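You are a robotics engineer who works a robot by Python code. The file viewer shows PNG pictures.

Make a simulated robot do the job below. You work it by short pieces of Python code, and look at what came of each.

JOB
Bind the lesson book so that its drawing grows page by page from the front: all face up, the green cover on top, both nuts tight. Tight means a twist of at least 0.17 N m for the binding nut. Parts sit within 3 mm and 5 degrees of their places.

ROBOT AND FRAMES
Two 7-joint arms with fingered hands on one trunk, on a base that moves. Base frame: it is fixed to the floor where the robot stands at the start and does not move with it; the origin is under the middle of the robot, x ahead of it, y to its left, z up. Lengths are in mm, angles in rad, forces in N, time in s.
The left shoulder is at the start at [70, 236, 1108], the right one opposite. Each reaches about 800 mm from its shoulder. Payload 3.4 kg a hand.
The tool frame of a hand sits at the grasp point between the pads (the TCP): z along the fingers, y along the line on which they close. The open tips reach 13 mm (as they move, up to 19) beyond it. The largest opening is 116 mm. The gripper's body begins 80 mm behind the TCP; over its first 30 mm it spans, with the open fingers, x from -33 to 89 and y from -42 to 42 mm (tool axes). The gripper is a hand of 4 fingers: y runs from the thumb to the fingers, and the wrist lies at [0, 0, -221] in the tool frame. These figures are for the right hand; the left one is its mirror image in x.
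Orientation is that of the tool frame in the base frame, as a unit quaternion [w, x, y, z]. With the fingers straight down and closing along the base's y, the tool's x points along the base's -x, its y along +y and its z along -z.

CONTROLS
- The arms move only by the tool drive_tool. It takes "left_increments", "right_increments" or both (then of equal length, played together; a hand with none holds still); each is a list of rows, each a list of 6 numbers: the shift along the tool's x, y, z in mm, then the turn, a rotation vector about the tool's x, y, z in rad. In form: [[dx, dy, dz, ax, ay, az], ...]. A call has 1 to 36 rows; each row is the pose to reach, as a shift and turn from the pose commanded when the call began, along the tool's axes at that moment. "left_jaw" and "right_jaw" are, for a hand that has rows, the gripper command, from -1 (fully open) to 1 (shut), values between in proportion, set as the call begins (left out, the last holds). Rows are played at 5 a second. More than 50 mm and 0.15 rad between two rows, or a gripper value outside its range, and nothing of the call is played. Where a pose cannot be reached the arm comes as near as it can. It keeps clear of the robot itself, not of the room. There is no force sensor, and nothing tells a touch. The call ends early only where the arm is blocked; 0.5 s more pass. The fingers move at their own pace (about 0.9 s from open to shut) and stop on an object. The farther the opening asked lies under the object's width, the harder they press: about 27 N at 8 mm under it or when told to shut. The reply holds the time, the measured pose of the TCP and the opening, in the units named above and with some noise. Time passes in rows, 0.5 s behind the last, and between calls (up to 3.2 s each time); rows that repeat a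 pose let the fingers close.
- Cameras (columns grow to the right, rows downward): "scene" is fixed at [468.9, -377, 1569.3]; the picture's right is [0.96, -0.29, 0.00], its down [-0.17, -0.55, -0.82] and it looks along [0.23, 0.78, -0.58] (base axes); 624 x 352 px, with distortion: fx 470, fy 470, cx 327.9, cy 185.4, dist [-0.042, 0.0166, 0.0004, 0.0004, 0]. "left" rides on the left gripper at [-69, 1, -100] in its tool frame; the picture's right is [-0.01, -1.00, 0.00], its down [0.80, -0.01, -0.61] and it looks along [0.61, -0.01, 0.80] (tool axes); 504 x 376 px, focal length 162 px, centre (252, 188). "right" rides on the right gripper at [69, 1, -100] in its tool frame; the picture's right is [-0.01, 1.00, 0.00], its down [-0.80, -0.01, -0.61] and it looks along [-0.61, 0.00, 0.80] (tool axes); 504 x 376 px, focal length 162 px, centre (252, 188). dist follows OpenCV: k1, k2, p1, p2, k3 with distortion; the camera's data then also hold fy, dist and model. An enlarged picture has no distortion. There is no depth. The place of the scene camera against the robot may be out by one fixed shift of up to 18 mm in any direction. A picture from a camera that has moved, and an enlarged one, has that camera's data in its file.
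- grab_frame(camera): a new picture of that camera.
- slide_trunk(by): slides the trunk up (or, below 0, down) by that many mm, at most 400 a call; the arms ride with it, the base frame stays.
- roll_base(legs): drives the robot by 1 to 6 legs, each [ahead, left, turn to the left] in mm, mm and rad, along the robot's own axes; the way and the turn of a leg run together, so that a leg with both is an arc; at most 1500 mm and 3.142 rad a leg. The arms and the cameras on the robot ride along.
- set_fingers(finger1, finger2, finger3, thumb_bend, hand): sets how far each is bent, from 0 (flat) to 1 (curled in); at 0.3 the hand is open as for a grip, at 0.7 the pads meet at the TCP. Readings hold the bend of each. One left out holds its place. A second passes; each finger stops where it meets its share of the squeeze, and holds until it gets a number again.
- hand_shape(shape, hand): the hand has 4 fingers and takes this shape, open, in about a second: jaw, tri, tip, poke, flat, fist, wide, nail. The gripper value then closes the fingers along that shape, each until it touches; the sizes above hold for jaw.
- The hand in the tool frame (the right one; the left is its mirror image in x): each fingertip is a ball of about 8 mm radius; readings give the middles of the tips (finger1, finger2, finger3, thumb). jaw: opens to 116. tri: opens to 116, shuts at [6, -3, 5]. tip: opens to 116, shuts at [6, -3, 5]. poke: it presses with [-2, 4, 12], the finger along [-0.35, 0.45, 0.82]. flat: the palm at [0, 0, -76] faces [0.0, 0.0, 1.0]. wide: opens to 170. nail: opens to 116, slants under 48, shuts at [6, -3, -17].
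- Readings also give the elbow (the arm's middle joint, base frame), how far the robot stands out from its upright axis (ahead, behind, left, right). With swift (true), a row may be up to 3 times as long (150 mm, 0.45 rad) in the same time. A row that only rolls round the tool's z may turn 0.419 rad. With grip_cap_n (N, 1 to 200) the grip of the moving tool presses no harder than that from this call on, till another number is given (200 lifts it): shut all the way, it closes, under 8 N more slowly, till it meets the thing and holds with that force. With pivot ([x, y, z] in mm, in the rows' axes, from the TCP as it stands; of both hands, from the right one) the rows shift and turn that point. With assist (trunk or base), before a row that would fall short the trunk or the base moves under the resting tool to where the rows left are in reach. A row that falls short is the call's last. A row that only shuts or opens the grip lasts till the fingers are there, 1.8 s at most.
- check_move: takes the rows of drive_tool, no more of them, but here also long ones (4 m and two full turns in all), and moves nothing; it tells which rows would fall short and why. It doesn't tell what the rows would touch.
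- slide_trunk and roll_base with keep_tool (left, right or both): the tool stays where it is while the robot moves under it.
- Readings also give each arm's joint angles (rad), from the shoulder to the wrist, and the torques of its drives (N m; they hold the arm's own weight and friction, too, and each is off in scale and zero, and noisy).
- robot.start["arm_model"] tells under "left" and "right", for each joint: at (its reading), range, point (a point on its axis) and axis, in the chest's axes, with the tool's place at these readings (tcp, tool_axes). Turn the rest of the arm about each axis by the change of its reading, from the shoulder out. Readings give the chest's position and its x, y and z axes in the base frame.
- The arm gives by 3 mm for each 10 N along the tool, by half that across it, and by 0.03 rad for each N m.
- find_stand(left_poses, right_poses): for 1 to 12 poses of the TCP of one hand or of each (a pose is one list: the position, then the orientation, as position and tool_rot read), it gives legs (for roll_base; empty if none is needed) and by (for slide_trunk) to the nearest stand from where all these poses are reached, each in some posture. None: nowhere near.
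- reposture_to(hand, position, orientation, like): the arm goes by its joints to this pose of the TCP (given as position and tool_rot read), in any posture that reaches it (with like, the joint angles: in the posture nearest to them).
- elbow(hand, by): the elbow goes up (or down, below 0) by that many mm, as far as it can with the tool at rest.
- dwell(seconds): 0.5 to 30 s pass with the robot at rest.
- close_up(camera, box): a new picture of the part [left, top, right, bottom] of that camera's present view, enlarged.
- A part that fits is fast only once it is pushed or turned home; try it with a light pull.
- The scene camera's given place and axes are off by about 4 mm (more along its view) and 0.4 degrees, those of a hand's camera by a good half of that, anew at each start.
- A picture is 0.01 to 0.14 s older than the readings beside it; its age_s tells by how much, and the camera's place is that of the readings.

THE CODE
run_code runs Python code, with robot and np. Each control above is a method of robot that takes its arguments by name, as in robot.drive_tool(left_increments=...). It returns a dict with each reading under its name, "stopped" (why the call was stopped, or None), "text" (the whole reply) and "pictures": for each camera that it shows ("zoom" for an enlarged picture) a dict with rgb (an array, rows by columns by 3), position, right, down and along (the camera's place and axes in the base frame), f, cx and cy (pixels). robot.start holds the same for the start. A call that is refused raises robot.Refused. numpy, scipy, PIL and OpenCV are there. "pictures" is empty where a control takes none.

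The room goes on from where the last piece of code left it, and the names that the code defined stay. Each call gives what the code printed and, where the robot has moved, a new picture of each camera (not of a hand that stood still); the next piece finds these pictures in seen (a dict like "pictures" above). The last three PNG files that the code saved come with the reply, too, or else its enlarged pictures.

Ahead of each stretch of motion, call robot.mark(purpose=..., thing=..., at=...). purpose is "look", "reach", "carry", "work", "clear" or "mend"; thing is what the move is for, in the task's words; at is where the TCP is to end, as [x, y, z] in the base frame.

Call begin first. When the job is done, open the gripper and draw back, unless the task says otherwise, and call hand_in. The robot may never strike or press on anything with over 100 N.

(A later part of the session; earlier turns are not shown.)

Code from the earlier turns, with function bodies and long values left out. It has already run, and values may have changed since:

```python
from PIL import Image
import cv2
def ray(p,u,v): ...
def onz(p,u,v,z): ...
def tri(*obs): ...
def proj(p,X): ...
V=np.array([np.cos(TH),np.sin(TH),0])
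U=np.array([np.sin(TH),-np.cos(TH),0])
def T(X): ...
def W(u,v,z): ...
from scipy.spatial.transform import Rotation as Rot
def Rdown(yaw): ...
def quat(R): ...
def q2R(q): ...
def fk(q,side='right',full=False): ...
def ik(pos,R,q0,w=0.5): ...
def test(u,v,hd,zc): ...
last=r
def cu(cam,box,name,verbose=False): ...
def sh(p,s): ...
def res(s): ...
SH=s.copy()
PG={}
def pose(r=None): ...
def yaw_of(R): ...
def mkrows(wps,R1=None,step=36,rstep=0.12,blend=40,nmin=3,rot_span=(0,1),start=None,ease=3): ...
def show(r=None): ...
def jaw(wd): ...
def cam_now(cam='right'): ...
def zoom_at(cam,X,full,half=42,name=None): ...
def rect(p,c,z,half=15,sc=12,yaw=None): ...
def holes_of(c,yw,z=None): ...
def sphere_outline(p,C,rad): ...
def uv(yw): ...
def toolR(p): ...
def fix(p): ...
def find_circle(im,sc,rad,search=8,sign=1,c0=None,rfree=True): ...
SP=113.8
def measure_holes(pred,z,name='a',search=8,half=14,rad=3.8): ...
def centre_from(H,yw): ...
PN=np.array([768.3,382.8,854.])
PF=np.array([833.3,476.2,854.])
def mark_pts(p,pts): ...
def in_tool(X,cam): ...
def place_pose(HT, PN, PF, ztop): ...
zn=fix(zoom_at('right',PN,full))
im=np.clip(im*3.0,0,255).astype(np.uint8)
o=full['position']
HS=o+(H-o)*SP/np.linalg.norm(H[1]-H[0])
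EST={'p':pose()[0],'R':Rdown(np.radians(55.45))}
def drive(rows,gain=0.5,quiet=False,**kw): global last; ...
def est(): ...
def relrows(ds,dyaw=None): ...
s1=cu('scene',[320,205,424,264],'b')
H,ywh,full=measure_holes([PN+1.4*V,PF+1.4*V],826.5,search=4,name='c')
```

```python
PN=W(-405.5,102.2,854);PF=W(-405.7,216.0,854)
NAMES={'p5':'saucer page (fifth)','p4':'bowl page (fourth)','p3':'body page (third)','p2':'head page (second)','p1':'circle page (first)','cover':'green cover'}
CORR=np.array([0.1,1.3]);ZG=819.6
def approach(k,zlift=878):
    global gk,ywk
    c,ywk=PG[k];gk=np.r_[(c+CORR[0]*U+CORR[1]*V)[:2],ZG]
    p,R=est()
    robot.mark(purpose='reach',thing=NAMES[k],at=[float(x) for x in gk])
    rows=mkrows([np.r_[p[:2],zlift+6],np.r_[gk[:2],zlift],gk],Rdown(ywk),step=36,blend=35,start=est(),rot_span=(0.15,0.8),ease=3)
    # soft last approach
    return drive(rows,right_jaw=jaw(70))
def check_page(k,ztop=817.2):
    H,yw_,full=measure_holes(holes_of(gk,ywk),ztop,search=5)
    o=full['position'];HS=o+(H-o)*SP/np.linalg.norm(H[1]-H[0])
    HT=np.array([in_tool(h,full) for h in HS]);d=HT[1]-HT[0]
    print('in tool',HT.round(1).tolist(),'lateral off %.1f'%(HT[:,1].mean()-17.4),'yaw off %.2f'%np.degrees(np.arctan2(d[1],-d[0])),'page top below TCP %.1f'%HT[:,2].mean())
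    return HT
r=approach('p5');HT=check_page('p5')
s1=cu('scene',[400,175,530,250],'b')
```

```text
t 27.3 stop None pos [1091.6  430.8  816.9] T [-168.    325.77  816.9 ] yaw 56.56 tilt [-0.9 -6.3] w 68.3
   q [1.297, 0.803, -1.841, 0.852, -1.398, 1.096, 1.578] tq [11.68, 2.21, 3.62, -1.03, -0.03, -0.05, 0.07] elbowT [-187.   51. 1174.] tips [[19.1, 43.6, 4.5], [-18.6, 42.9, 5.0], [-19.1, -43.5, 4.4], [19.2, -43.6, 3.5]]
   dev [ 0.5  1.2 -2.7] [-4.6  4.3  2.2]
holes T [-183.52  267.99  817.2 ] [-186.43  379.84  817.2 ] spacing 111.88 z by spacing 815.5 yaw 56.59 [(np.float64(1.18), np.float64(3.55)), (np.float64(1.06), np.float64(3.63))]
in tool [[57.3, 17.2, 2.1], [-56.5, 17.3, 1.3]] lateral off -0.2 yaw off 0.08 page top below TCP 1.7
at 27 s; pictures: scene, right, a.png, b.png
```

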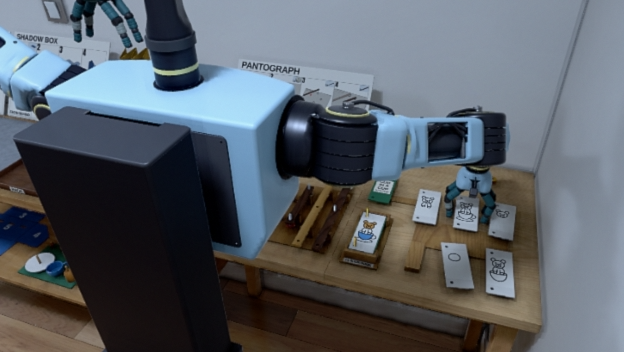

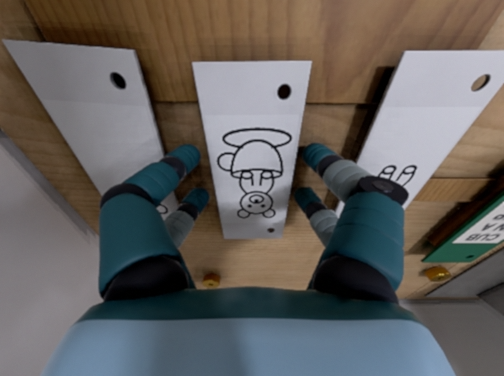

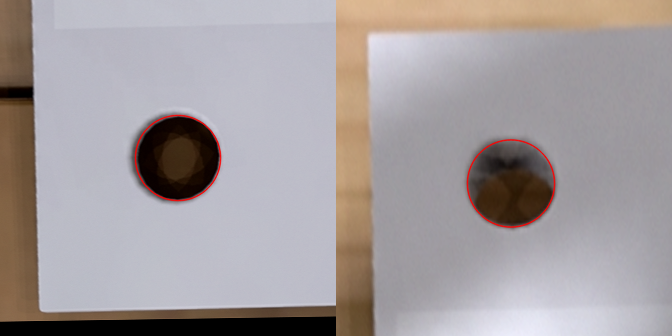

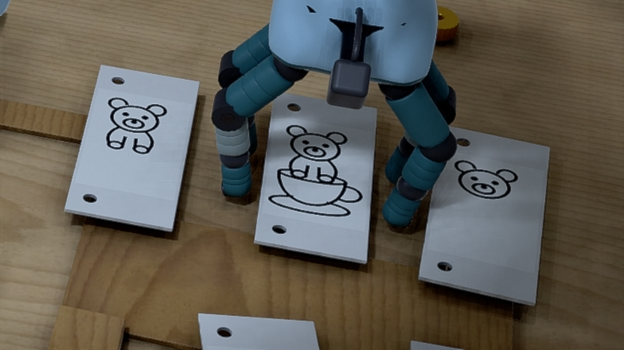

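```python
def grasp(k):
    r=drive([[0,0,0,0,0,0]],right_jaw=1,grip_cap_n=6)
    HT=check_page(k)
    ok=50<r['right_width']<59 and abs(r['right_fingertips'][0][1]-r['right_fingertips'][3][1])>66
    return HT,ok
def carry(k,HT,zstack):
    global gp
    g,Rg=place_pose(HT,PN,PF,860.0);gp=g
    p,R=est()
    robot.mark(purpose='carry',thing=NAMES[k],at=[float(g[0]),float(g[1]),float(zstack+9)])
    rows=mkrows([np.r_[p[:2],882],np.r_[g[:2],882],g],Rg,step=32,blend=40,start=est(),rot_span=(0.15,0.85))
    return drive(rows)
def hover_check():
    global HTh,fullh
    H,ywh,full=measure_holes([PN,PF],860.0,search=5,name='a');fullh=full
    o=full['position'];HS=o+(H-o)*SP/np.linalg.norm(H[1]-H[0])
    HTh=np.array([in_tool(h,full) for h in HS])
    e=T(PN)-T(HS[0]);dy=np.arctan2(*(PF-PN)[1::-1])-ywh
    print('in tool',HTh.round(1).tolist(),'needed near shift',e[:2].round(2),'dyaw deg %.2f'%np.degrees(dy),'page top z %.1f'%HS[0,2])
    zn=fix(zoom_at('right',PN,full))
    im,back=rect(zn,PN,854,half=8,sc=30)
    im=np.clip(255*(im/255.)**0.55,0,255).astype(np.uint8)
    for r_ in (2.8,1.8): cv2.circle(im,(240,240),int(r_*30),(255,0,0),1)
    s1=sh(cu('scene',[320,195,424,254],None),SH);s1=mark_pts(s1,[PN,PF])
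    Image.fromarray(np.hstack([im,cv2.resize(s1,(int(624*480/s1.shape[0]),480),interpolation=cv2.INTER_CUBIC)])).save('b.png')
    return e[:2],dy,HS[0,2]
HT,ok=grasp('p5');print(ok)
if ok:
    carry('p5',HT,826.5);hc=hover_check()
```

```text
t 28.5 stop None pos [1091.4  430.6  816.8] T [-168.05  325.49  816.8 ] yaw 56.56 tilt [ 0.9 -2.7] w 52.4
   q [1.297, 0.805, -1.843, 0.855, -1.4, 1.096, 1.581] tq [12.01, 2.15, 3.82, -0.81, 0.06, 0.0, 0.06] elbowT [-187.   51. 1174.] tips [[18.7, 35.1, 5.0], [-19.3, 35.3, 4.8], [-19.3, -33.7, 5.2], [19.2, -33.7, 3.6]]
   dev [ 0.2  0.3 -1.5] [-1.6 -0.3  1.6]
holes T [-184.23  268.08  817.2 ] [-186.1   381.46  817.2 ] spacing 113.40 z by spacing 816.9 yaw 56.05 [(np.float64(1.2), np.float64(3.55)), (np.float64(1.05), np.float64(3.63))]
in tool [[57.2, 17.6, 0.5], [-56.6, 16.6, -0.2]] lateral off -0.3 yaw off -0.47 page top below TCP 0.2
True
t 31.7 stop None pos [814.2 420.8 861.9] T [-389.79  158.85  861.9 ] yaw 55.95 tilt [ 3.6 -1.8] w 51.7
   q [1.508, 0.993, -2.028, 2.077, -1.868, 1.148, 2.712] tq [7.59, 0.47, 4.88, 1.02, -0.04, -0.08, -0.02] elbowT [-150.   20. 1216.] tips [[18.7, 35.1, 5.0], [-19.6, 33.7, 5.3], [-19.2, -32.7, 4.5], [19.0, -33.7, 3.3]]
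   dev [-1.3 -0.7  1.7] [-3.5 -1.9  4.8]
holes T [-408.17  101.78  860.  ] [-408.82  221.33  860.  ] spacing 119.55 z by spacing 864.8 yaw 55.42 [(np.float64(1.08), np.float64(3.97)), (np.float64(0.97), np.float64(3.88))]
in tool [[57.2, 17.8, -1.3], [-56.6, 16.9, -1.5]] needed near shift [1.79 1.01] dyaw deg -0.21 page top z 864.8
at 32 s; pictures: scene, right, a.png, b.png
```

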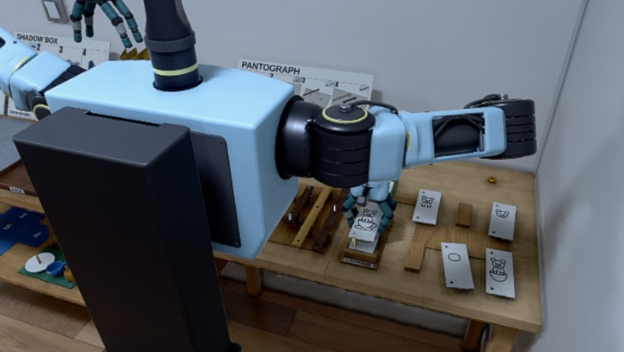

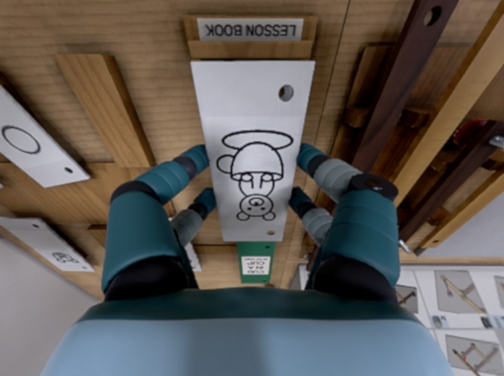

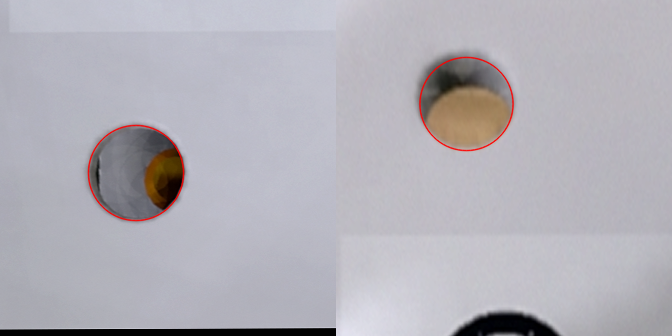

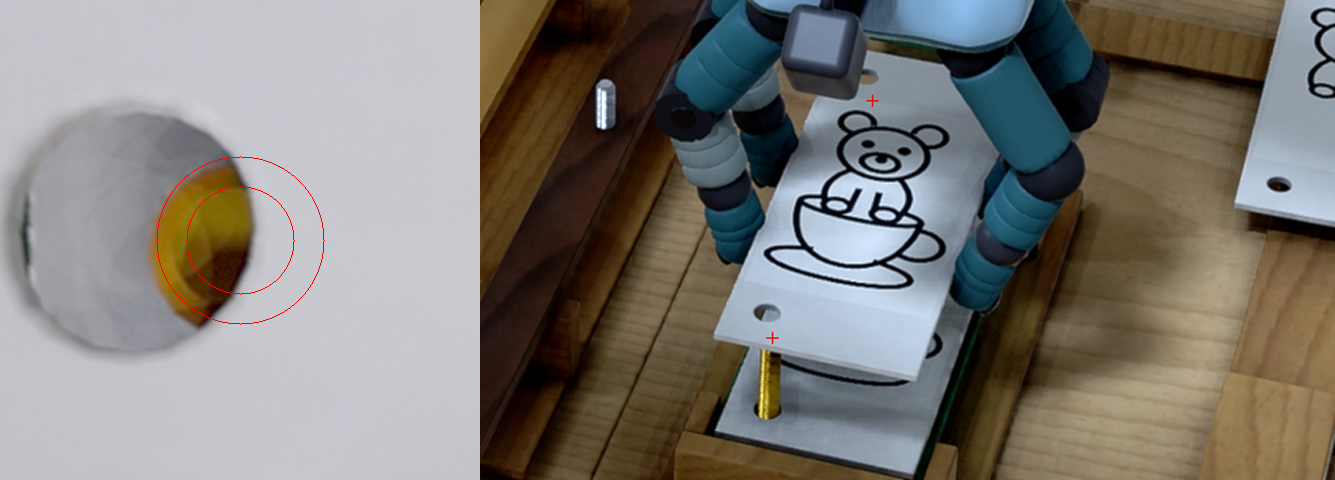

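```python
def thread(sh_,dyaw,ztop_now):
    du,dv=sh_;D=ztop_now-850.5
    r=drive(relrows([(0.7*du,0.7*dv,-0.1*D),(du,dv,-0.28*D),(du,dv,-0.55*D),(du,dv,-0.8*D),(du,dv,-D)],dyaw=[0.7*dyaw]+[dyaw]*4))
    H,ywh,full=measure_holes([PN,PF],850.5,search=3,name='a')
    o=full['position'];HS=o+(H-o)*SP/np.linalg.norm(H[1]-H[0]);HT2=np.array([in_tool(h,full) for h in HS])
    print('change in hand',(HT2-HTh).round(1).tolist())
    return np.abs(HT2-HTh).max()<2.2
def lower_release(k,zstack,corr=(0,0)):
    D=EST['p'][2]-(zstack+9.5);du,dv=corr
    n=max(2,int(np.ceil(D/4.5)));f=np.sin(np.linspace(0,np.pi/2,n+1))[1:]*0.5+0.5*np.linspace(0,1,n+1)[1:]
    r=drive(relrows([(du*x,dv*x,-D*x) for x in f]))
    robot.mark(purpose='clear',thing=NAMES[k],at=[float(x) for x in EST['p']])
    r=drive([[0,0,0,0,0,0]],right_jaw=jaw(70))
    s1=cu('scene',[320,205,424,264],'b');cu('right',[130,20,400,260],'c')
ok=thread((1.6,0.8),np.radians(-0.15),863.7);print(ok)
if ok: lower_release('p5',826.5)
else: cu('scene',[320,195,424,254],'b')
```

```text
t 33.1 stop None pos [816.3 419.5 848.6] T [-387.32  158.99  848.6 ] yaw 55.38 tilt [0. 0.] w 51.6
   q [1.477, 0.981, -2.035, 2.046, -1.89, 1.122, 2.716] tq [8.33, -0.22, 5.16, 1.09, -0.04, -0.06, 0.03] elbowT [-153.   23. 1208.] tips [[18.7, 35.1, 5.0], [-19.6, 33.7, 5.3], [-19.2, -32.7, 4.5], [19.0, -33.7, 3.3]]
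   dev [ 0.2 -1.   0.8] [ 0.9  0.5 -3.7]
holes T [-403.96  101.66  850.5 ] [-404.16  214.92  850.5 ] spacing 113.26 z by spacing 850.0 yaw 55.20 [(np.float64(1.13), np.float64(3.84)), (np.float64(0.71), np.float64(4.05))]
change in hand [[-0.1, -0.0, -0.7], [-0.1, 0.4, -0.7]]
True
t 34.2 stop None pos [815.5 419.7 836.6] T [-388.09  158.69  836.6 ] yaw 55.44 tilt [-1.8 -3.6] w 51.6
   q [1.45, 0.967, -2.04, 2.023, -1.909, 1.098, 2.719] tq [7.52, 0.74, 4.52, 1.08, 0.09, 0.09, 0.06] elbowT [-153.   24. 1204.] tips [[18.7, 35.1, 5.0], [-19.6, 33.7, 5.3], [-19.2, -32.7, 4.5], [19.0, -33.7, 3.3]]
   dev [-0.7 -0.8  0.6] [-1.2  3.9 -1.8]
t 35.2 stop None pos [815.8 419.4 836.1] T [-387.68  158.62  836.1 ] yaw 55.44 tilt [-1.8 -3.6] w 69.2
   q [1.449, 0.967, -2.042, 2.023, -1.911, 1.1, 2.719] tq [8.51, 0.26, 4.35, 1.36, -0.02, 0.03, 0.1] elbowT [-153.   24. 1204.] tips [[19.8, 43.2, 5.3], [-18.8, 43.2, 4.5], [-18.7, -43.3, 4.9], [19.5, -43.3, 4.3]]
   dev [ 0.1 -0.5 -0.2] [-0.9  2.9 -1.4]
at 35 s; pictures: scene, right, a.png, b.png, c.png
```

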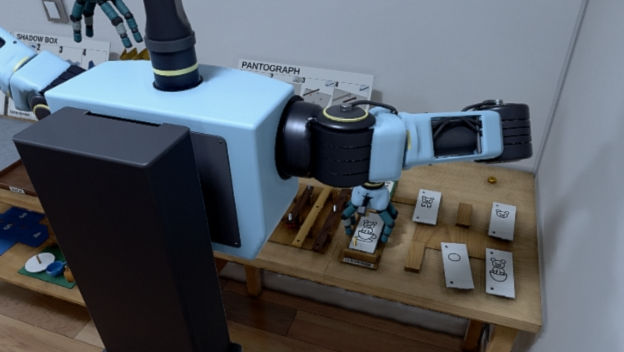

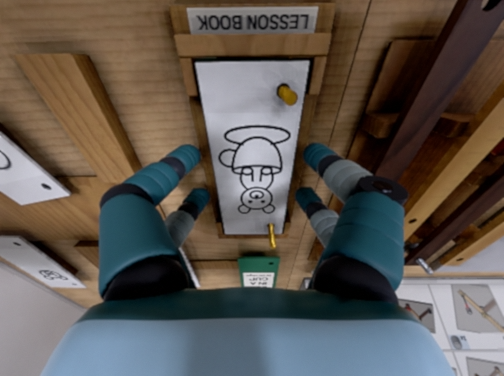

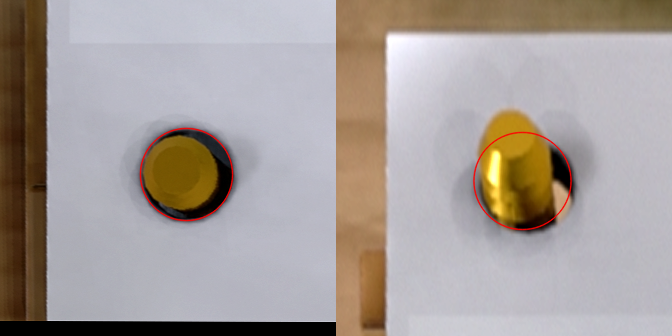

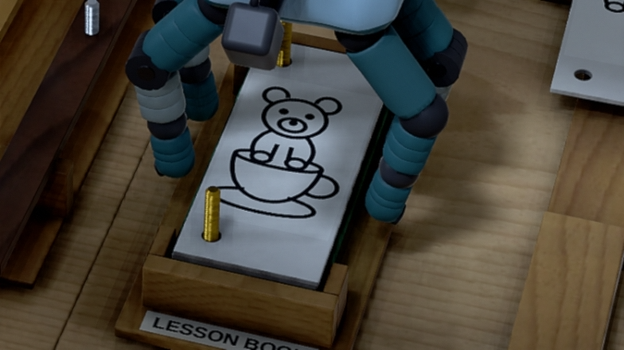

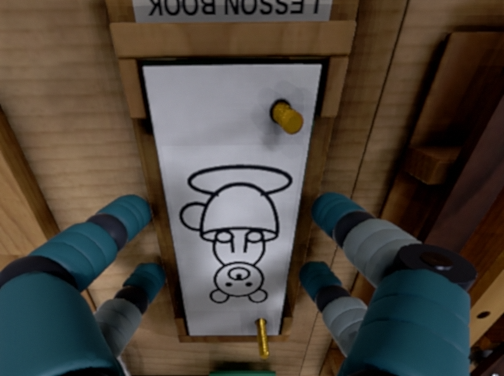

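```python
r=approach('p4');HT=check_page('p4')
s1=cu('scene',[430,225,560,300],'b')
```

```text
t 38.6 stop None pos [1052.9  221.4  817.8] T [-79.93 131.89 817.8 ] yaw 58.0 tilt [0. 0.] w 69.2
   q [1.393, 1.543, -2.014, 1.6, -1.602, 0.949, 1.59] tq [4.57, 2.05, 4.48, -0.19, -0.08, -0.03, 0.09] elbowT [ -93. -121. 1216.] tips [[19.8, 43.2, 5.3], [-18.8, 43.2, 4.5], [-18.7, -43.3, 4.9], [19.5, -43.3, 4.3]]
   dev [ 0.7  0.1 -1.8] [ 0.  -0.   3.8]
holes T [-94.98  74.54 817.2 ] [-100.73  187.33  817.2 ] spacing 112.94 z by spacing 816.5 yaw 58.02 [(np.float64(1.18), np.float64(3.55)), (np.float64(1.07), np.float64(3.59))]
in tool [[57.9, 17.1, 1.9], [-55.9, 17.2, 1.7]] lateral off -0.3 yaw off 0.02 page top below TCP 1.8
at 39 s; pictures: scene, right, a.png, b.png
```

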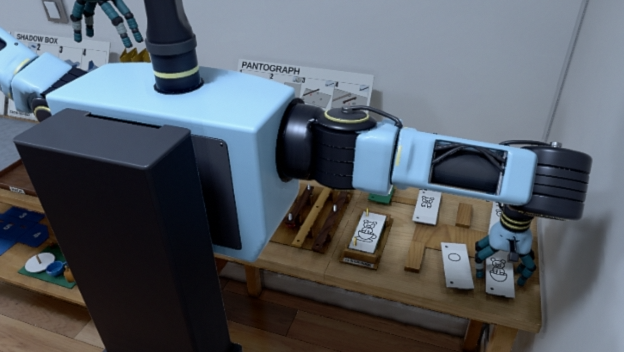

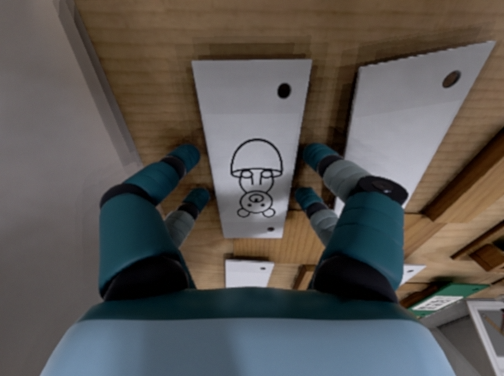

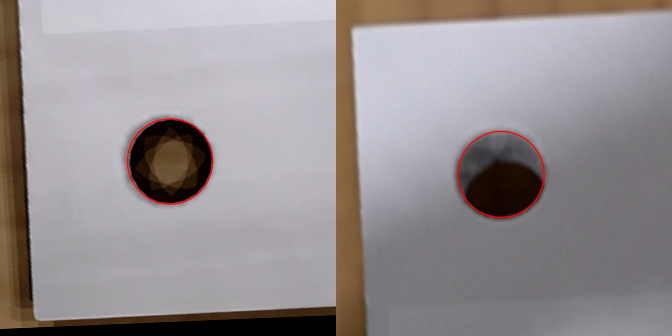

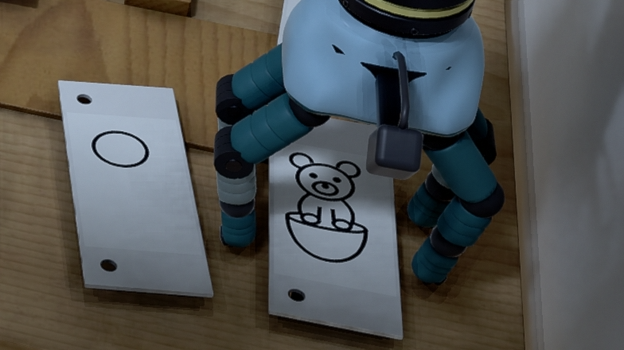

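```python
def carry(k,HT,zstack):
    global gp
    g,Rg=place_pose(HT,PN,PF,858.0);g=g+1.0*U;gp=g   # the arm lands about 1 mm left, and the page rides up 1.5 mm
    p,R=est()
    robot.mark(purpose='carry',thing=NAMES[k],at=[float(g[0]),float(g[1]),float(zstack+9)])
    rows=mkrows([np.r_[p[:2],884],np.r_[g[:2],884],g],Rg,step=32,blend=36,start=est(),rot_span=(0.15,0.85))
    return drive(rows)
HT,ok=grasp('p4');print(ok)
if ok:
    carry('p4',HT,829);hc=hover_check()
```

```text
t 39.9 stop None pos [1052.9  221.5  817.8] T [-79.99 131.97 817.8 ] yaw 58.0 tilt [0.9 1.8] w 52.4
   q [1.393, 1.543, -2.014, 1.6, -1.602, 0.948, 1.592] tq [4.34, 1.79, 4.44, -0.08, 0.03, -0.03, 0.04] elbowT [ -93. -121. 1216.] tips [[19.3, 35.4, 4.8], [-19.1, 35.5, 4.8], [-18.7, -33.5, 4.5], [19.2, -33.6, 4.7]]
   dev [ 0.3  0.2 -0.9] [ 1.  -1.7  2.8]
holes T [-96.19  74.87 817.2 ] [-100.57  188.83  817.2 ] spacing 114.04 z by spacing 817.4 yaw 57.30 [(np.float64(1.19), np.float64(3.55)), (np.float64(1.07), np.float64(3.63))]
in tool [[57.6, 18.1, 1.0], [-56.2, 16.7, 0.9]] lateral off 0.0 yaw off -0.68 page top below TCP 1.0
True
t 43.4 stop None pos [816.4 419.9 860. ] T [-387.47  159.37  860.  ] yaw 56.05 tilt [ 0.9 -2.7] w 51.7
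   q [1.398, 1.019, -1.897, 2.072, -1.894, 1.211, 2.681] tq [7.63, 1.17, 4.48, 1.0, -0.06, -0.01, 0.02] elbowT [-144.   13. 1199.] tips [[19.0, 34.7, 5.6], [-19.0, 34.3, 5.2], [-18.7, -33.5, 4.5], [19.0, -33.0, 5.6]]
   dev [-0.3 -0.6  1. ] [-2.7  0.8  2.9]
holes T [-404.96  103.08  860.  ] [-405.2   218.58  860.  ] spacing 115.51 z by spacing 861.4 yaw 55.22 [(np.float64(1.1), np.float64(3.76)), (np.float64(1.0), np.float64(3.84))]
in tool [[57.6, 18.3, -1.2], [-56.2, 16.4, -1.7]] needed near shift [-0.81 -0.71] dyaw deg -0.02 page top z 861.4
at 43 s; pictures: scene, right, a.png, b.png
```

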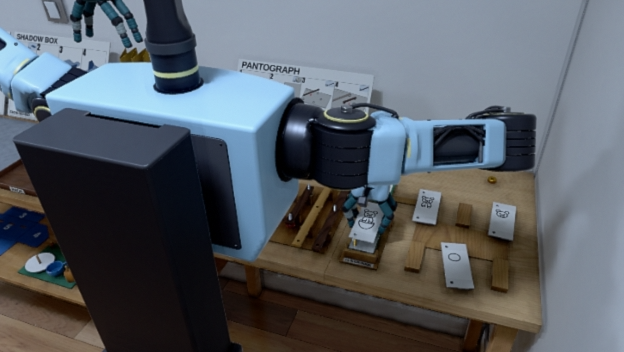

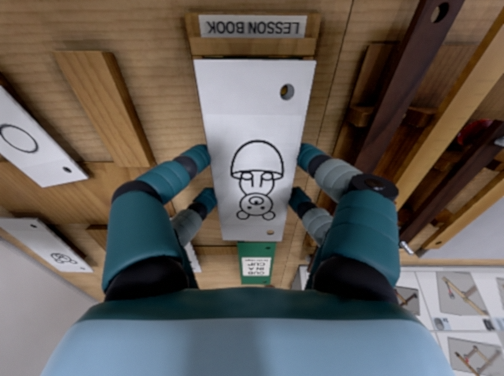

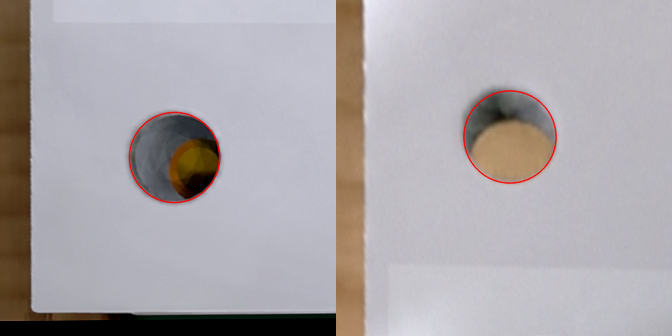

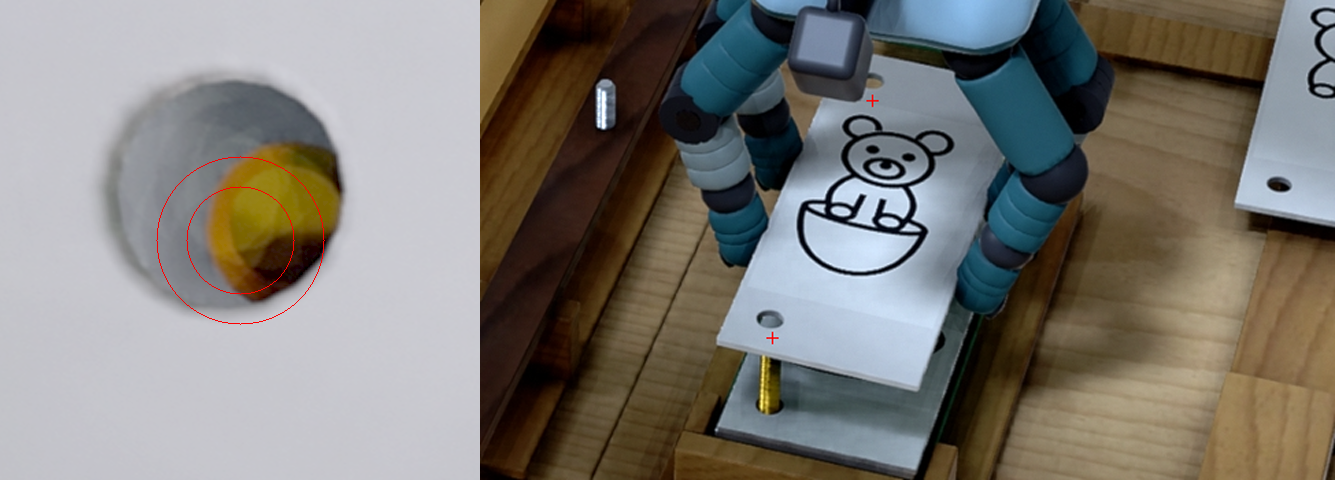

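```python
ok=thread((0.4,-0.2),0,861.4);print(ok)
if ok: lower_release('p4',828.3)
else: cu('scene',[320,195,424,254],'b')
```

```text
t 44.7 stop None pos [817.1 420.8 848.9] T [-387.41  160.51  848.9 ] yaw 56.05 tilt [ 0.9 -2.7] w 51.6
   q [1.375, 1.009, -1.904, 2.049, -1.913, 1.189, 2.677] tq [7.97, 0.4, 4.86, 0.82, 0.02, -0.03, 0.06] elbowT [-148.   15. 1192.] tips [[19.0, 34.7, 5.6], [-19.0, 34.3, 5.2], [-18.7, -33.5, 4.5], [19.0, -33.0, 5.6]]
   dev [-0.5  1.   0.3] [-2.   0.6  2.2]
holes T [-404.04  103.57  850.5 ] [-404.37  217.67  850.5 ] spacing 114.09 z by spacing 850.7 yaw 55.26 [(np.float64(1.12), np.float64(3.8)), (np.float64(0.93), np.float64(4.05))]
change in hand [[0.1, 0.0, -0.4], [0.1, 0.0, -0.2]]
True
t 45.8 stop None pos [817.2 420.4 837.8] T [-387.1   160.24  837.8 ] yaw 56.05 tilt [-0.  -4.5] w 51.6
   q [1.351, 0.998, -1.911, 2.03, -1.934, 1.166, 2.681] tq [7.41, 0.13, 4.71, 0.91, -0.01, 0.01, 0.07] elbowT [-150.   16. 1190.] tips [[19.0, 34.7, 5.6], [-19.0, 34.3, 5.2], [-18.7, -33.5, 4.5], [19.0, -33.0, 5.6]]
   dev [0.1 0.2 0. ] [-2.5  2.2  1.7]
t 46.7 stop None pos [817.2 420.3 837.4] T [-387.04  160.16  837.4 ] yaw 56.05 tilt [ 0.9 -2.7] w 70.8
   q [1.351, 0.997, -1.911, 2.03, -1.934, 1.166, 2.681] tq [8.59, 0.72, 4.97, 1.27, 0.01, 0.04, 0.01] elbowT [-150.   16. 1190.] tips [[19.3, 43.1, 5.7], [-19.1, 43.0, 4.6], [-18.4, -42.3, 5.1], [19.0, -42.8, 5.2]]
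   dev [ 0.1  0.  -0.4] [-0.9 -0.1  1.2]
at 47 s; pictures: scene, right, a.png, b.png, c.png
```

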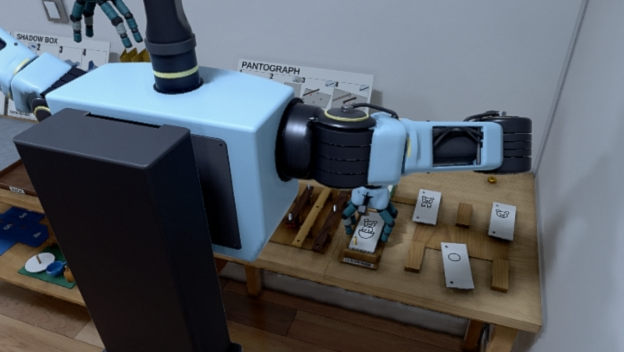

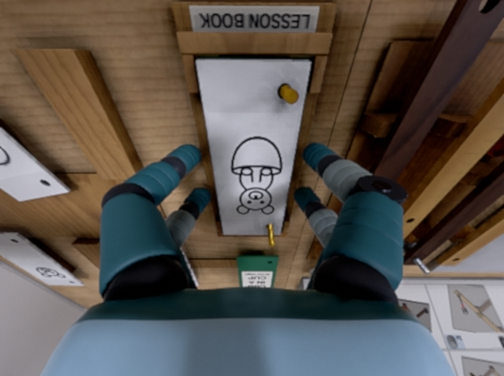

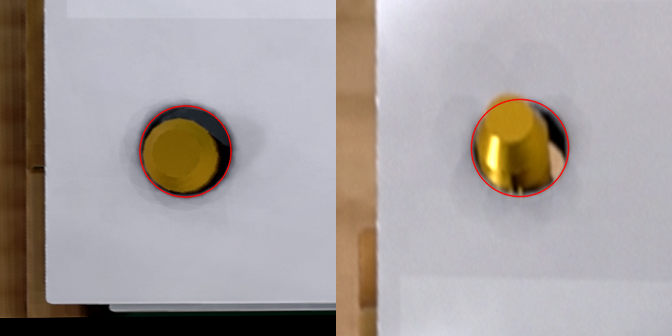

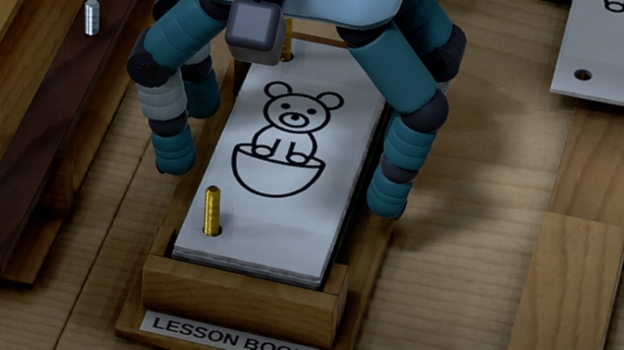

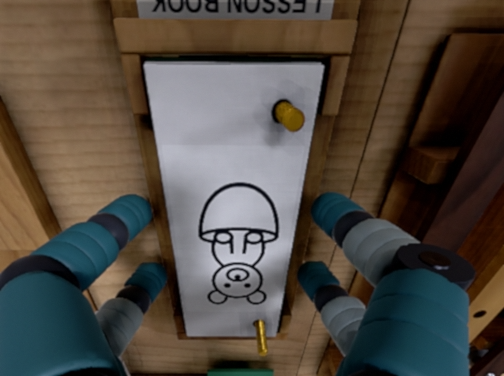

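```python
def aligned(HT):
    d=HT[1]-HT[0]
    return abs(HT[:,1].mean()-17.4)<2 and abs(np.degrees(np.arctan2(d[1],-d[0])))<1.5 and 0.3<HT[:,2].mean()<3.0
def fetch(k,zstack):
    global HT,hc
    approach(k);HT=check_page(k)
    if not aligned(HT): print('NOT ALIGNED');return False
    HT,ok=grasp(k)
    if not ok: print('GRIP ODD');return False
    carry(k,HT,zstack);hc=hover_check();return True
fetch('p3',831.5)
```

```text
t 49.4 stop None pos [1007.4  482.8  819.7] T [-266.81  320.24  819.7 ] yaw 56.21 tilt [ 4.5 -0. ] w 70.8
   q [1.292, 0.791, -1.773, 1.157, -1.599, 1.124, 1.944] tq [11.59, 1.75, 4.08, -0.09, -0.02, -0.09, 0.03] elbowT [-189.   52. 1174.] tips [[19.3, 43.1, 5.7], [-19.1, 43.0, 4.6], [-18.4, -42.3, 5.1], [19.0, -42.8, 5.2]]
   dev [2.2 0.6 0.1] [-2.6 -3.7 -4.3]
holes T [-284.71  261.21  817.2 ] [-287.36  373.64  817.2 ] spacing 112.46 z by spacing 816.0 yaw 56.45 [(np.float64(1.17), np.float64(3.55)), (np.float64(1.04), np.float64(3.63))]
in tool [[58.1, 17.5, 3.3], [-55.7, 18.0, 3.2]] lateral off 0.3 yaw off 0.23 page top below TCP 3.3
NOT ALIGNED
at 49 s; pictures: scene, right, a.png
```

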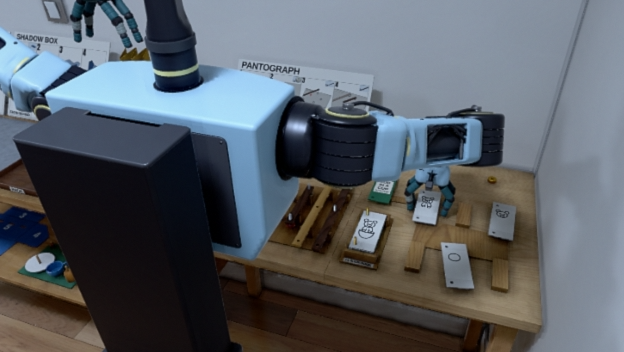

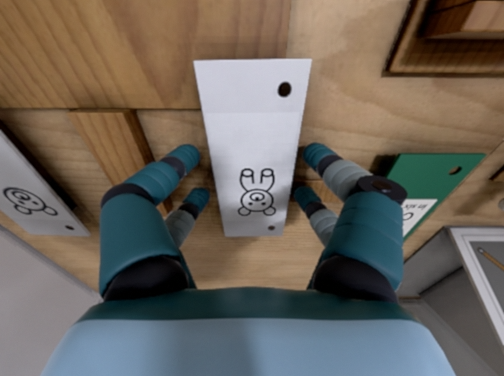

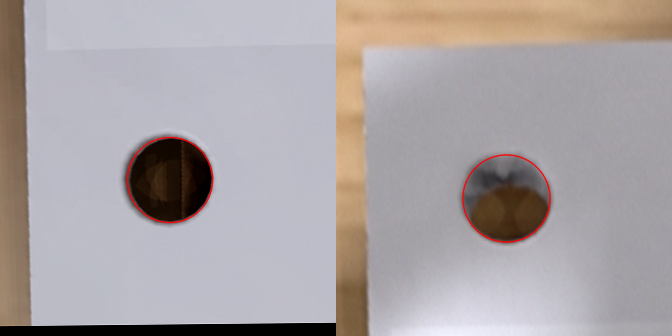

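```python
def grasp(k,dz=0):
    rows=[[0,0,0,0,0,0]] if dz==0 else [[0,0,dz,0,0,0]]*3
    r=drive(rows,right_jaw=1,grip_cap_n=6)
    HT=check_page(k)
    ok=50<r['right_width']<59 and abs(r['right_fingertips'][0][1]-r['right_fingertips'][3][1])>66
    return HT,ok
HT,ok=grasp('p3',1.2);print(ok)
if ok:
    carry('p3',HT,831.5);hc=hover_check()
```

```text
t 50.5 stop None pos [1006.2  483.   818.2] T [-267.91  319.72  818.2 ] yaw 56.21 tilt [3.6 2.7] w 52.8
   q [1.29, 0.792, -1.775, 1.161, -1.602, 1.121, 1.948] tq [12.12, 1.21, 4.82, -0.17, -0.02, 0.03, 0.02] elbowT [-186.   53. 1176.] tips [[18.5, 36.2, 5.1], [-19.8, 36.0, 4.7], [-19.3, -33.8, 5.3], [19.3, -33.5, 3.6]]
   dev [ 0.  -0.2 -0.3] [ 0.8 -3.6 -3.3]
holes T [-285.62  262.42  817.2 ] [-287.78  375.68  817.2 ] spacing 113.28 z by spacing 816.8 yaw 56.19 [(np.float64(1.17), np.float64(3.55)), (np.float64(1.03), np.float64(3.67))]
in tool [[57.1, 17.7, 1.5], [-56.7, 17.7, 1.6]] lateral off 0.3 yaw off -0.02 page top below TCP 1.5
True
t 53.4 stop None pos [815.  418.  861.2] T [-387.53  157.01  861.2 ] yaw 55.18 tilt [-0.9 -1.8] w 51.9
   q [1.401, 1.028, -1.902, 2.084, -1.901, 1.204, 2.702] tq [7.41, 0.24, 4.96, 1.1, -0.06, -0.05, 0.05] elbowT [-147.   15. 1202.] tips [[18.2, 35.1, 4.6], [-19.4, 34.6, 4.7], [-19.7, -32.8, 4.8], [18.6, -32.7, 4.0]]
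   dev [-0.6 -2.3  1.7] [-0.9  1.8 -0.7]
holes T [-407.08  101.49  860.  ] [-406.99  218.54  860.  ] spacing 117.05 z by spacing 862.7 yaw 55.06 [(np.float64(1.1), np.float64(3.76)), (np.float64(0.99), np.float64(3.88))]
in tool [[57.1, 17.7, -1.8], [-56.7, 17.7, -1.8]] needed near shift [1.09 1.05] dyaw deg 0.15 page top z 862.7
at 53 s; pictures: scene, right, a.png, b.png
```

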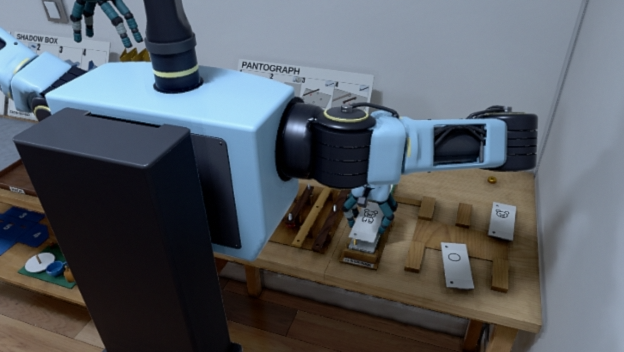

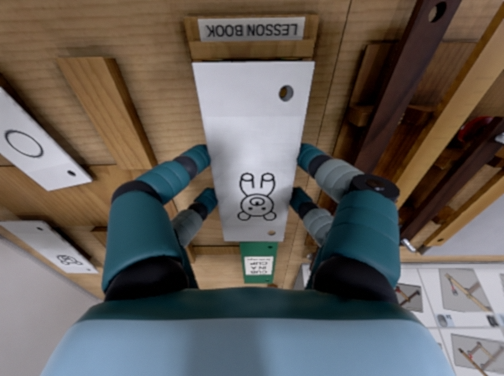

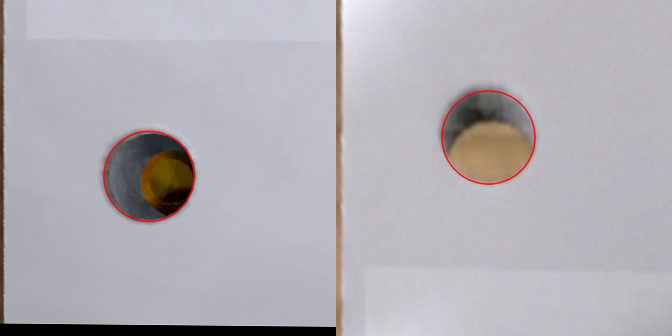

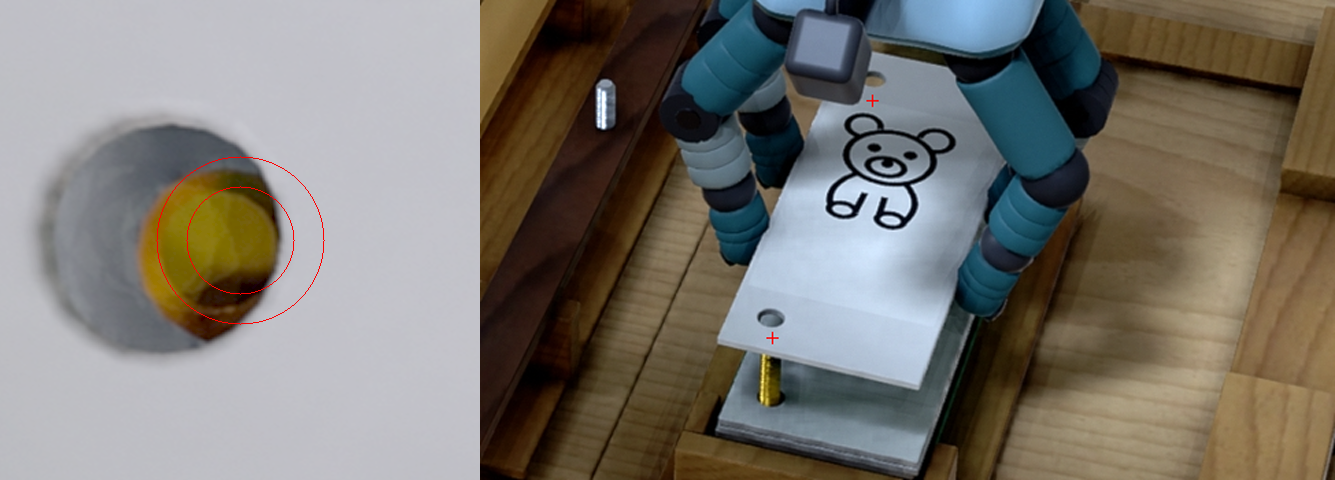

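```python
ok=thread((0.0,0.2),np.radians(0.1),862.3);print(ok)
if ok: lower_release('p3',830.8)
else: cu('scene',[320,195,424,254],'b')
```

```text
t 54.9 stop None pos [817.8 419.5 847.1] T [-386.09  159.85  847.1 ] yaw 55.18 tilt [-1.8  0.9] w 51.9
   q [1.375, 1.014, -1.911, 2.058, -1.923, 1.178, 2.702] tq [7.46, 0.8, 4.95, 1.44, -0.03, -0.05, 0.07] elbowT [-145.   13. 1195.] tips [[18.2, 35.1, 4.6], [-19.4, 34.6, 4.7], [-19.7, -32.8, 4.8], [18.6, -32.7, 4.0]]
   dev [ 1.1  1.5 -1.5] [ 2.   0.5 -2.2]
holes T [-405.79  101.33  850.5 ] [-405.7   214.42  850.5 ] spacing 113.09 z by spacing 849.9 yaw 55.05 [(np.float64(1.14), np.float64(3.88)), (np.float64(0.88), np.float64(4.05))]
change in hand [[-0.3, 0.0, 0.2], [-0.3, -0.2, -0.1]]
True
t 55.7 stop None pos [817.  419.3 840.9] T [-386.64  159.22  840.9 ] yaw 55.18 tilt [-1.8  0.9] w 51.9
   q [1.36, 1.007, -1.916, 2.044, -1.936, 1.164, 2.704] tq [7.98, 0.46, 4.78, 1.05, -0.01, -0.06, 0.07] elbowT [-149.   15. 1191.] tips [[18.2, 35.1, 4.6], [-19.4, 34.6, 4.7], [-19.7, -32.8, 4.8], [18.6, -32.7, 4.0]]
   dev [0.  0.1 0.6] [ 1.5  0.4 -1.7]
t 56.6 stop None pos [816.8 419.2 840.8] T [-386.74  159.03  840.8 ] yaw 55.18 tilt [-1.8  0.9] w 69.6
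   q [1.36, 1.007, -1.916, 2.044, -1.936, 1.164, 2.704] tq [7.69, 0.51, 4.98, 0.91, -0.08, -0.06, 0.1] elbowT [-149.   15. 1191.] tips [[19.8, 42.3, 5.0], [-18.8, 43.0, 4.5], [-19.3, -42.7, 4.7], [18.6, -43.4, 4.2]]
   dev [-0.1 -0.1  0.2] [ 1.1  0.3 -1.3]
at 57 s; pictures: scene, right, a.png, b.png, c.png
```

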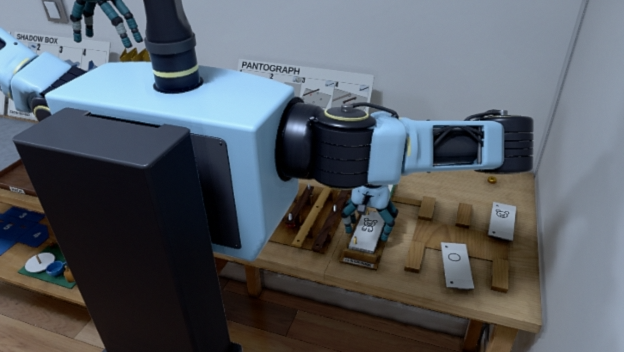

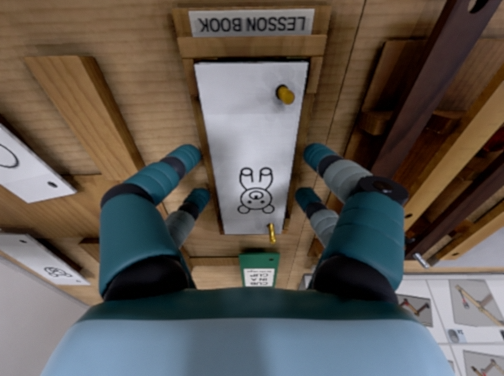

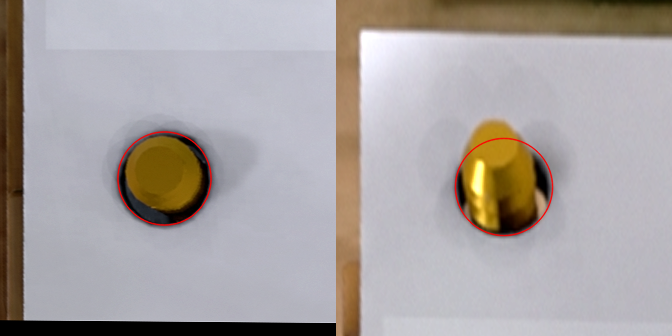

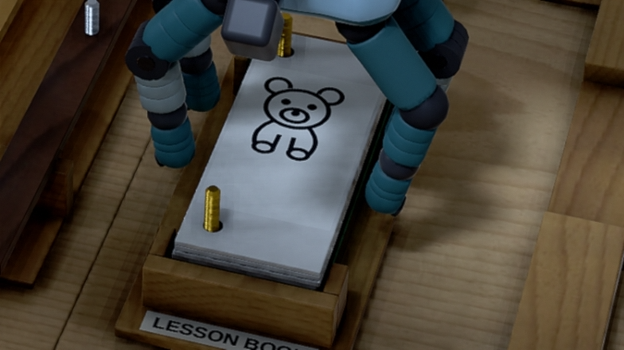

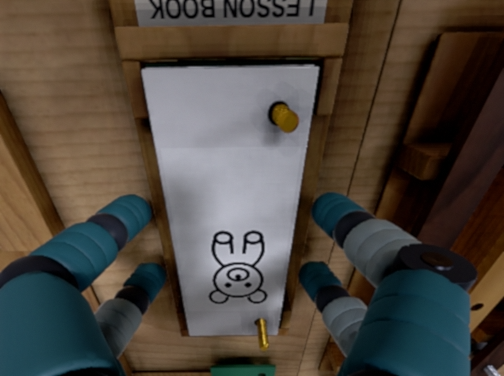

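```python
print(last['chest position'],last['robot x, y, heading'],last['trunk travel left (down, up)'])
c,ywk=PG['p2'];g=np.r_[(c+CORR[0]*U+CORR[1]*V)[:2],ZG];p,R=est()
rows=mkrows([np.r_[p[:2],884],np.r_[g[:2],878],g],Rdown(ywk),step=36,blend=35,start=est(),rot_span=(0.15,0.8),ease=3)
print(robot.check_move(right_increments=rows)['text'])
def chest(r=None):
    r=r or last;return np.array(r['chest position']),np.array(r['chest axes']).T
cp,cR=chest();q=np.array(last['right_joint angles'])
print(cp+cR@fk(q)[0],last['right_position'])
for k in ('p2','p1','cover'):
    c,yw_=PG[k];print(k,ik(cR.T@(np.r_[c[:2],819]-cp),cR.T@Rdown(yw_),q))
```

```text
[425.7, 235.1, 1236.2] [420.4, 230.5, 0.96] [-742.0, 198.0]
every row is in reach
right fingertips at the last pose, as now bent (base frame): [[1115.0, 388.0, 815.0], [1139.0, 418.0, 815.0], [1207.0, 365.0, 815.0], [1183.0, 335.0, 816.0]]
[816.04 417.34 841.67] [816.8, 419.2, 840.8]
p2 (array([ 1.17,  0.62, -1.52,  0.2 , -1.46,  1.21,  1.18]), np.float64(0.9113400471530685))
p1 (array([ 1.33,  1.52, -1.96,  1.89, -1.81,  0.98,  1.81]), np.float64(0.0020613343706123283))
cover (array([ 1.26,  0.37, -1.7 ,  0.83, -1.63,  1.2 ,  2.04]), np.float64(0.006824991610738401))
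at 57 s; pictures: scene
```

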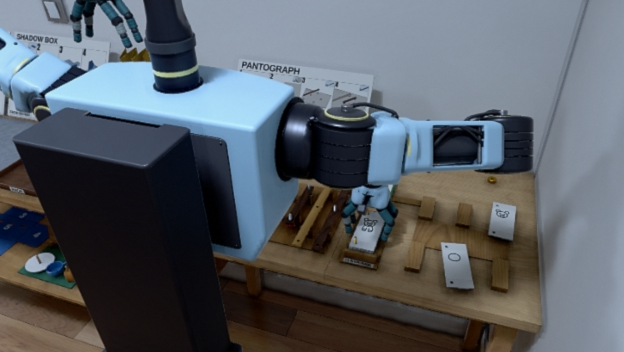

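```python
def approach(k,zlift=878,back=0,zg=None):
    global gk,ywk
    c,ywk=PG[k];gk=np.r_[(c+CORR[0]*U+CORR[1]*V)[:2],zg or ZG]
    g=gk-back*uv(ywk)[1]
    p,R=est()
    robot.mark(purpose='reach',thing=NAMES[k],at=[float(x) for x in g])
    rows=mkrows([np.r_[p[:2],zlift+6],np.r_[g[:2],zlift],g],Rdown(ywk),step=36,blend=35,start=est(),rot_span=(0.15,0.8),ease=3)
    return drive(rows,right_jaw=jaw(70))
approach('p2',back=7);HT=check_page('p2');print(last['chest position'],aligned(HT))
```

```text
t 61.2 stop None pos [1156.9  371.4  818.9] T [-80.46 314.41 818.9 ] yaw 52.21 tilt [-2.5  3.7] w 69.6
   q [1.213, 0.771, -1.707, 0.48, -1.333, 1.161, 1.299] tq [10.6, 2.92, 2.63, -1.37, 0.05, 0.12, 0.05] elbowT [-194.   52. 1155.] tips [[19.8, 42.3, 5.0], [-18.8, 43.0, 4.5], [-19.3, -42.7, 4.7], [18.6, -43.4, 4.2]]
   dev [-1.1  1.5 -0.7] [ 4.5 -0.   1.3]
holes T [-98.66 263.52 817.2 ] [-93.42 376.9  817.2 ] spacing 113.51 z by spacing 816.9 yaw 52.46 [(np.float64(1.18), np.float64(3.55)), (np.float64(1.04), np.float64(3.67))]
in tool [[50.7, 15.9, 3.3], [-63.1, 16.2, 3.5]] lateral off -1.3 yaw off 0.17 page top below TCP 3.4
[427.0, 235.1, 1233.4] False
at 61 s; pictures: scene, right, a.png
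```

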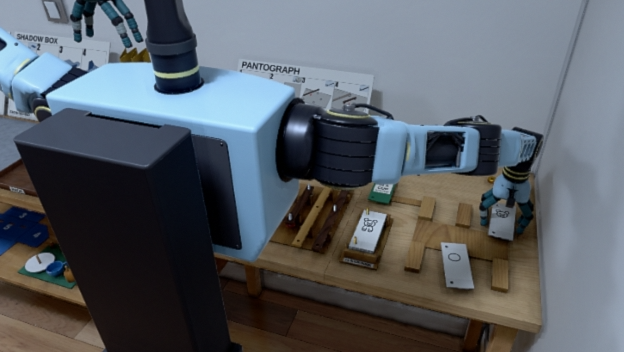

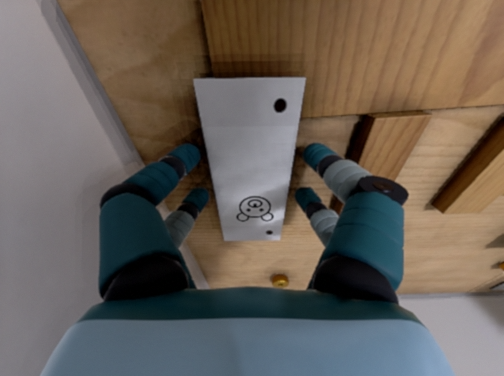

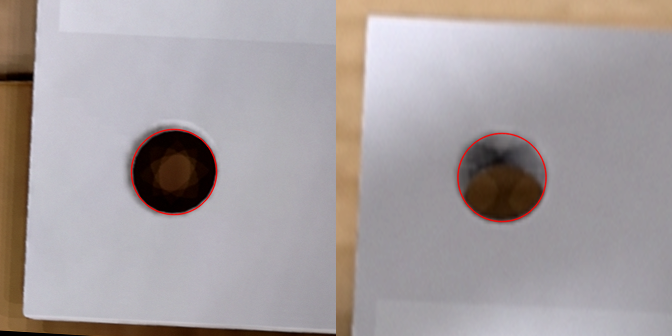

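```python
N2=np.array([1242.5,548.2,813.]);N1=np.array([969,713,813.])
full=fix(cam_now());zN2=fix(zoom_at('right',N2,full))
Image.fromarray(cv2.resize(mark_pts(zN2,[N2,N2-[0,0,10]]),None,fx=2,fy=2,interpolation=cv2.INTER_CUBIC)).save('c.png')
def grasp(k,dz=0,dy=0):
    rows=[[0,0,0,0,0,0]] if dz==0 and dy==0 else [[0,dy,dz,0,0,0]]*3
    r=drive(rows,right_jaw=1,grip_cap_n=6)
    HT=check_page(k)
    ok=50<r['right_width']<59 and abs(r['right_fingertips'][0][1]-r['right_fingertips'][3][1])>66
    return HT,ok
HT,ok=grasp('p2',1.5,-0.8);print(ok)
if ok:
    carry('p2',HT,834);hc=hover_check()
```

```text
t 62.4 stop None pos [1157.4  371.2  818.9] T [-79.94 314.53 818.9 ] yaw 52.21 tilt [-2.5  3.7] w 52.8
   q [1.208, 0.764, -1.705, 0.471, -1.332, 1.159, 1.293] tq [11.34, 2.59, 2.12, -1.56, 0.01, -0.03, 0.01] elbowT [-198.   55. 1154.] tips [[18.1, 35.3, 5.0], [-18.8, 34.8, 4.8], [-19.0, -35.0, 5.2], [19.5, -33.3, 4.3]]
   dev [-0.8  0.9  1.2] [ 3.4 -0.   1. ]
holes T [-102.53  265.1   817.2 ] [-95.17 377.32 817.2 ] spacing 112.46 z by spacing 816.1 yaw 51.35 [(np.float64(1.16), np.float64(3.55)), (np.float64(1.04), np.float64(3.63))]
in tool [[50.0, 17.7, 1.3], [-63.8, 16.1, 1.7]] lateral off -0.5 yaw off -0.81 page top below TCP 1.5
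True
t 67.0 stop None pos [812.2 413.5 859.3] T [-387.25  151.72  859.3 ] yaw 56.05 tilt [-0.9  2.7] w 51.3
   q [1.412, 1.04, -1.92, 2.114, -1.913, 1.203, 2.705] tq [7.31, 0.97, 4.87, 1.1, 0.02, -0.08, -0.02] elbowT [-143.    9. 1196.] tips [[18.9, 35.2, 4.6], [-19.5, 34.0, 5.2], [-18.8, -34.1, 4.3], [19.3, -32.8, 3.3]]
   dev [ 0.3 -0.8 -0.2] [ 2.7 -0.8  0.6]
holes T [-405.29  101.99  860.  ] [-405.24  216.42  860.  ] spacing 114.43 z by spacing 860.5 yaw 55.07 [(np.float64(1.1), np.float64(3.67)), (np.float64(1.01), np.float64(3.76))]
in tool [[49.8, 17.8, -1.2], [-64.0, 15.8, -1.0]] needed near shift [-0.31  0.31] dyaw deg 0.13 page top z 860.5
at 67 s; pictures: scene, right, c.png, a.png, b.png
```

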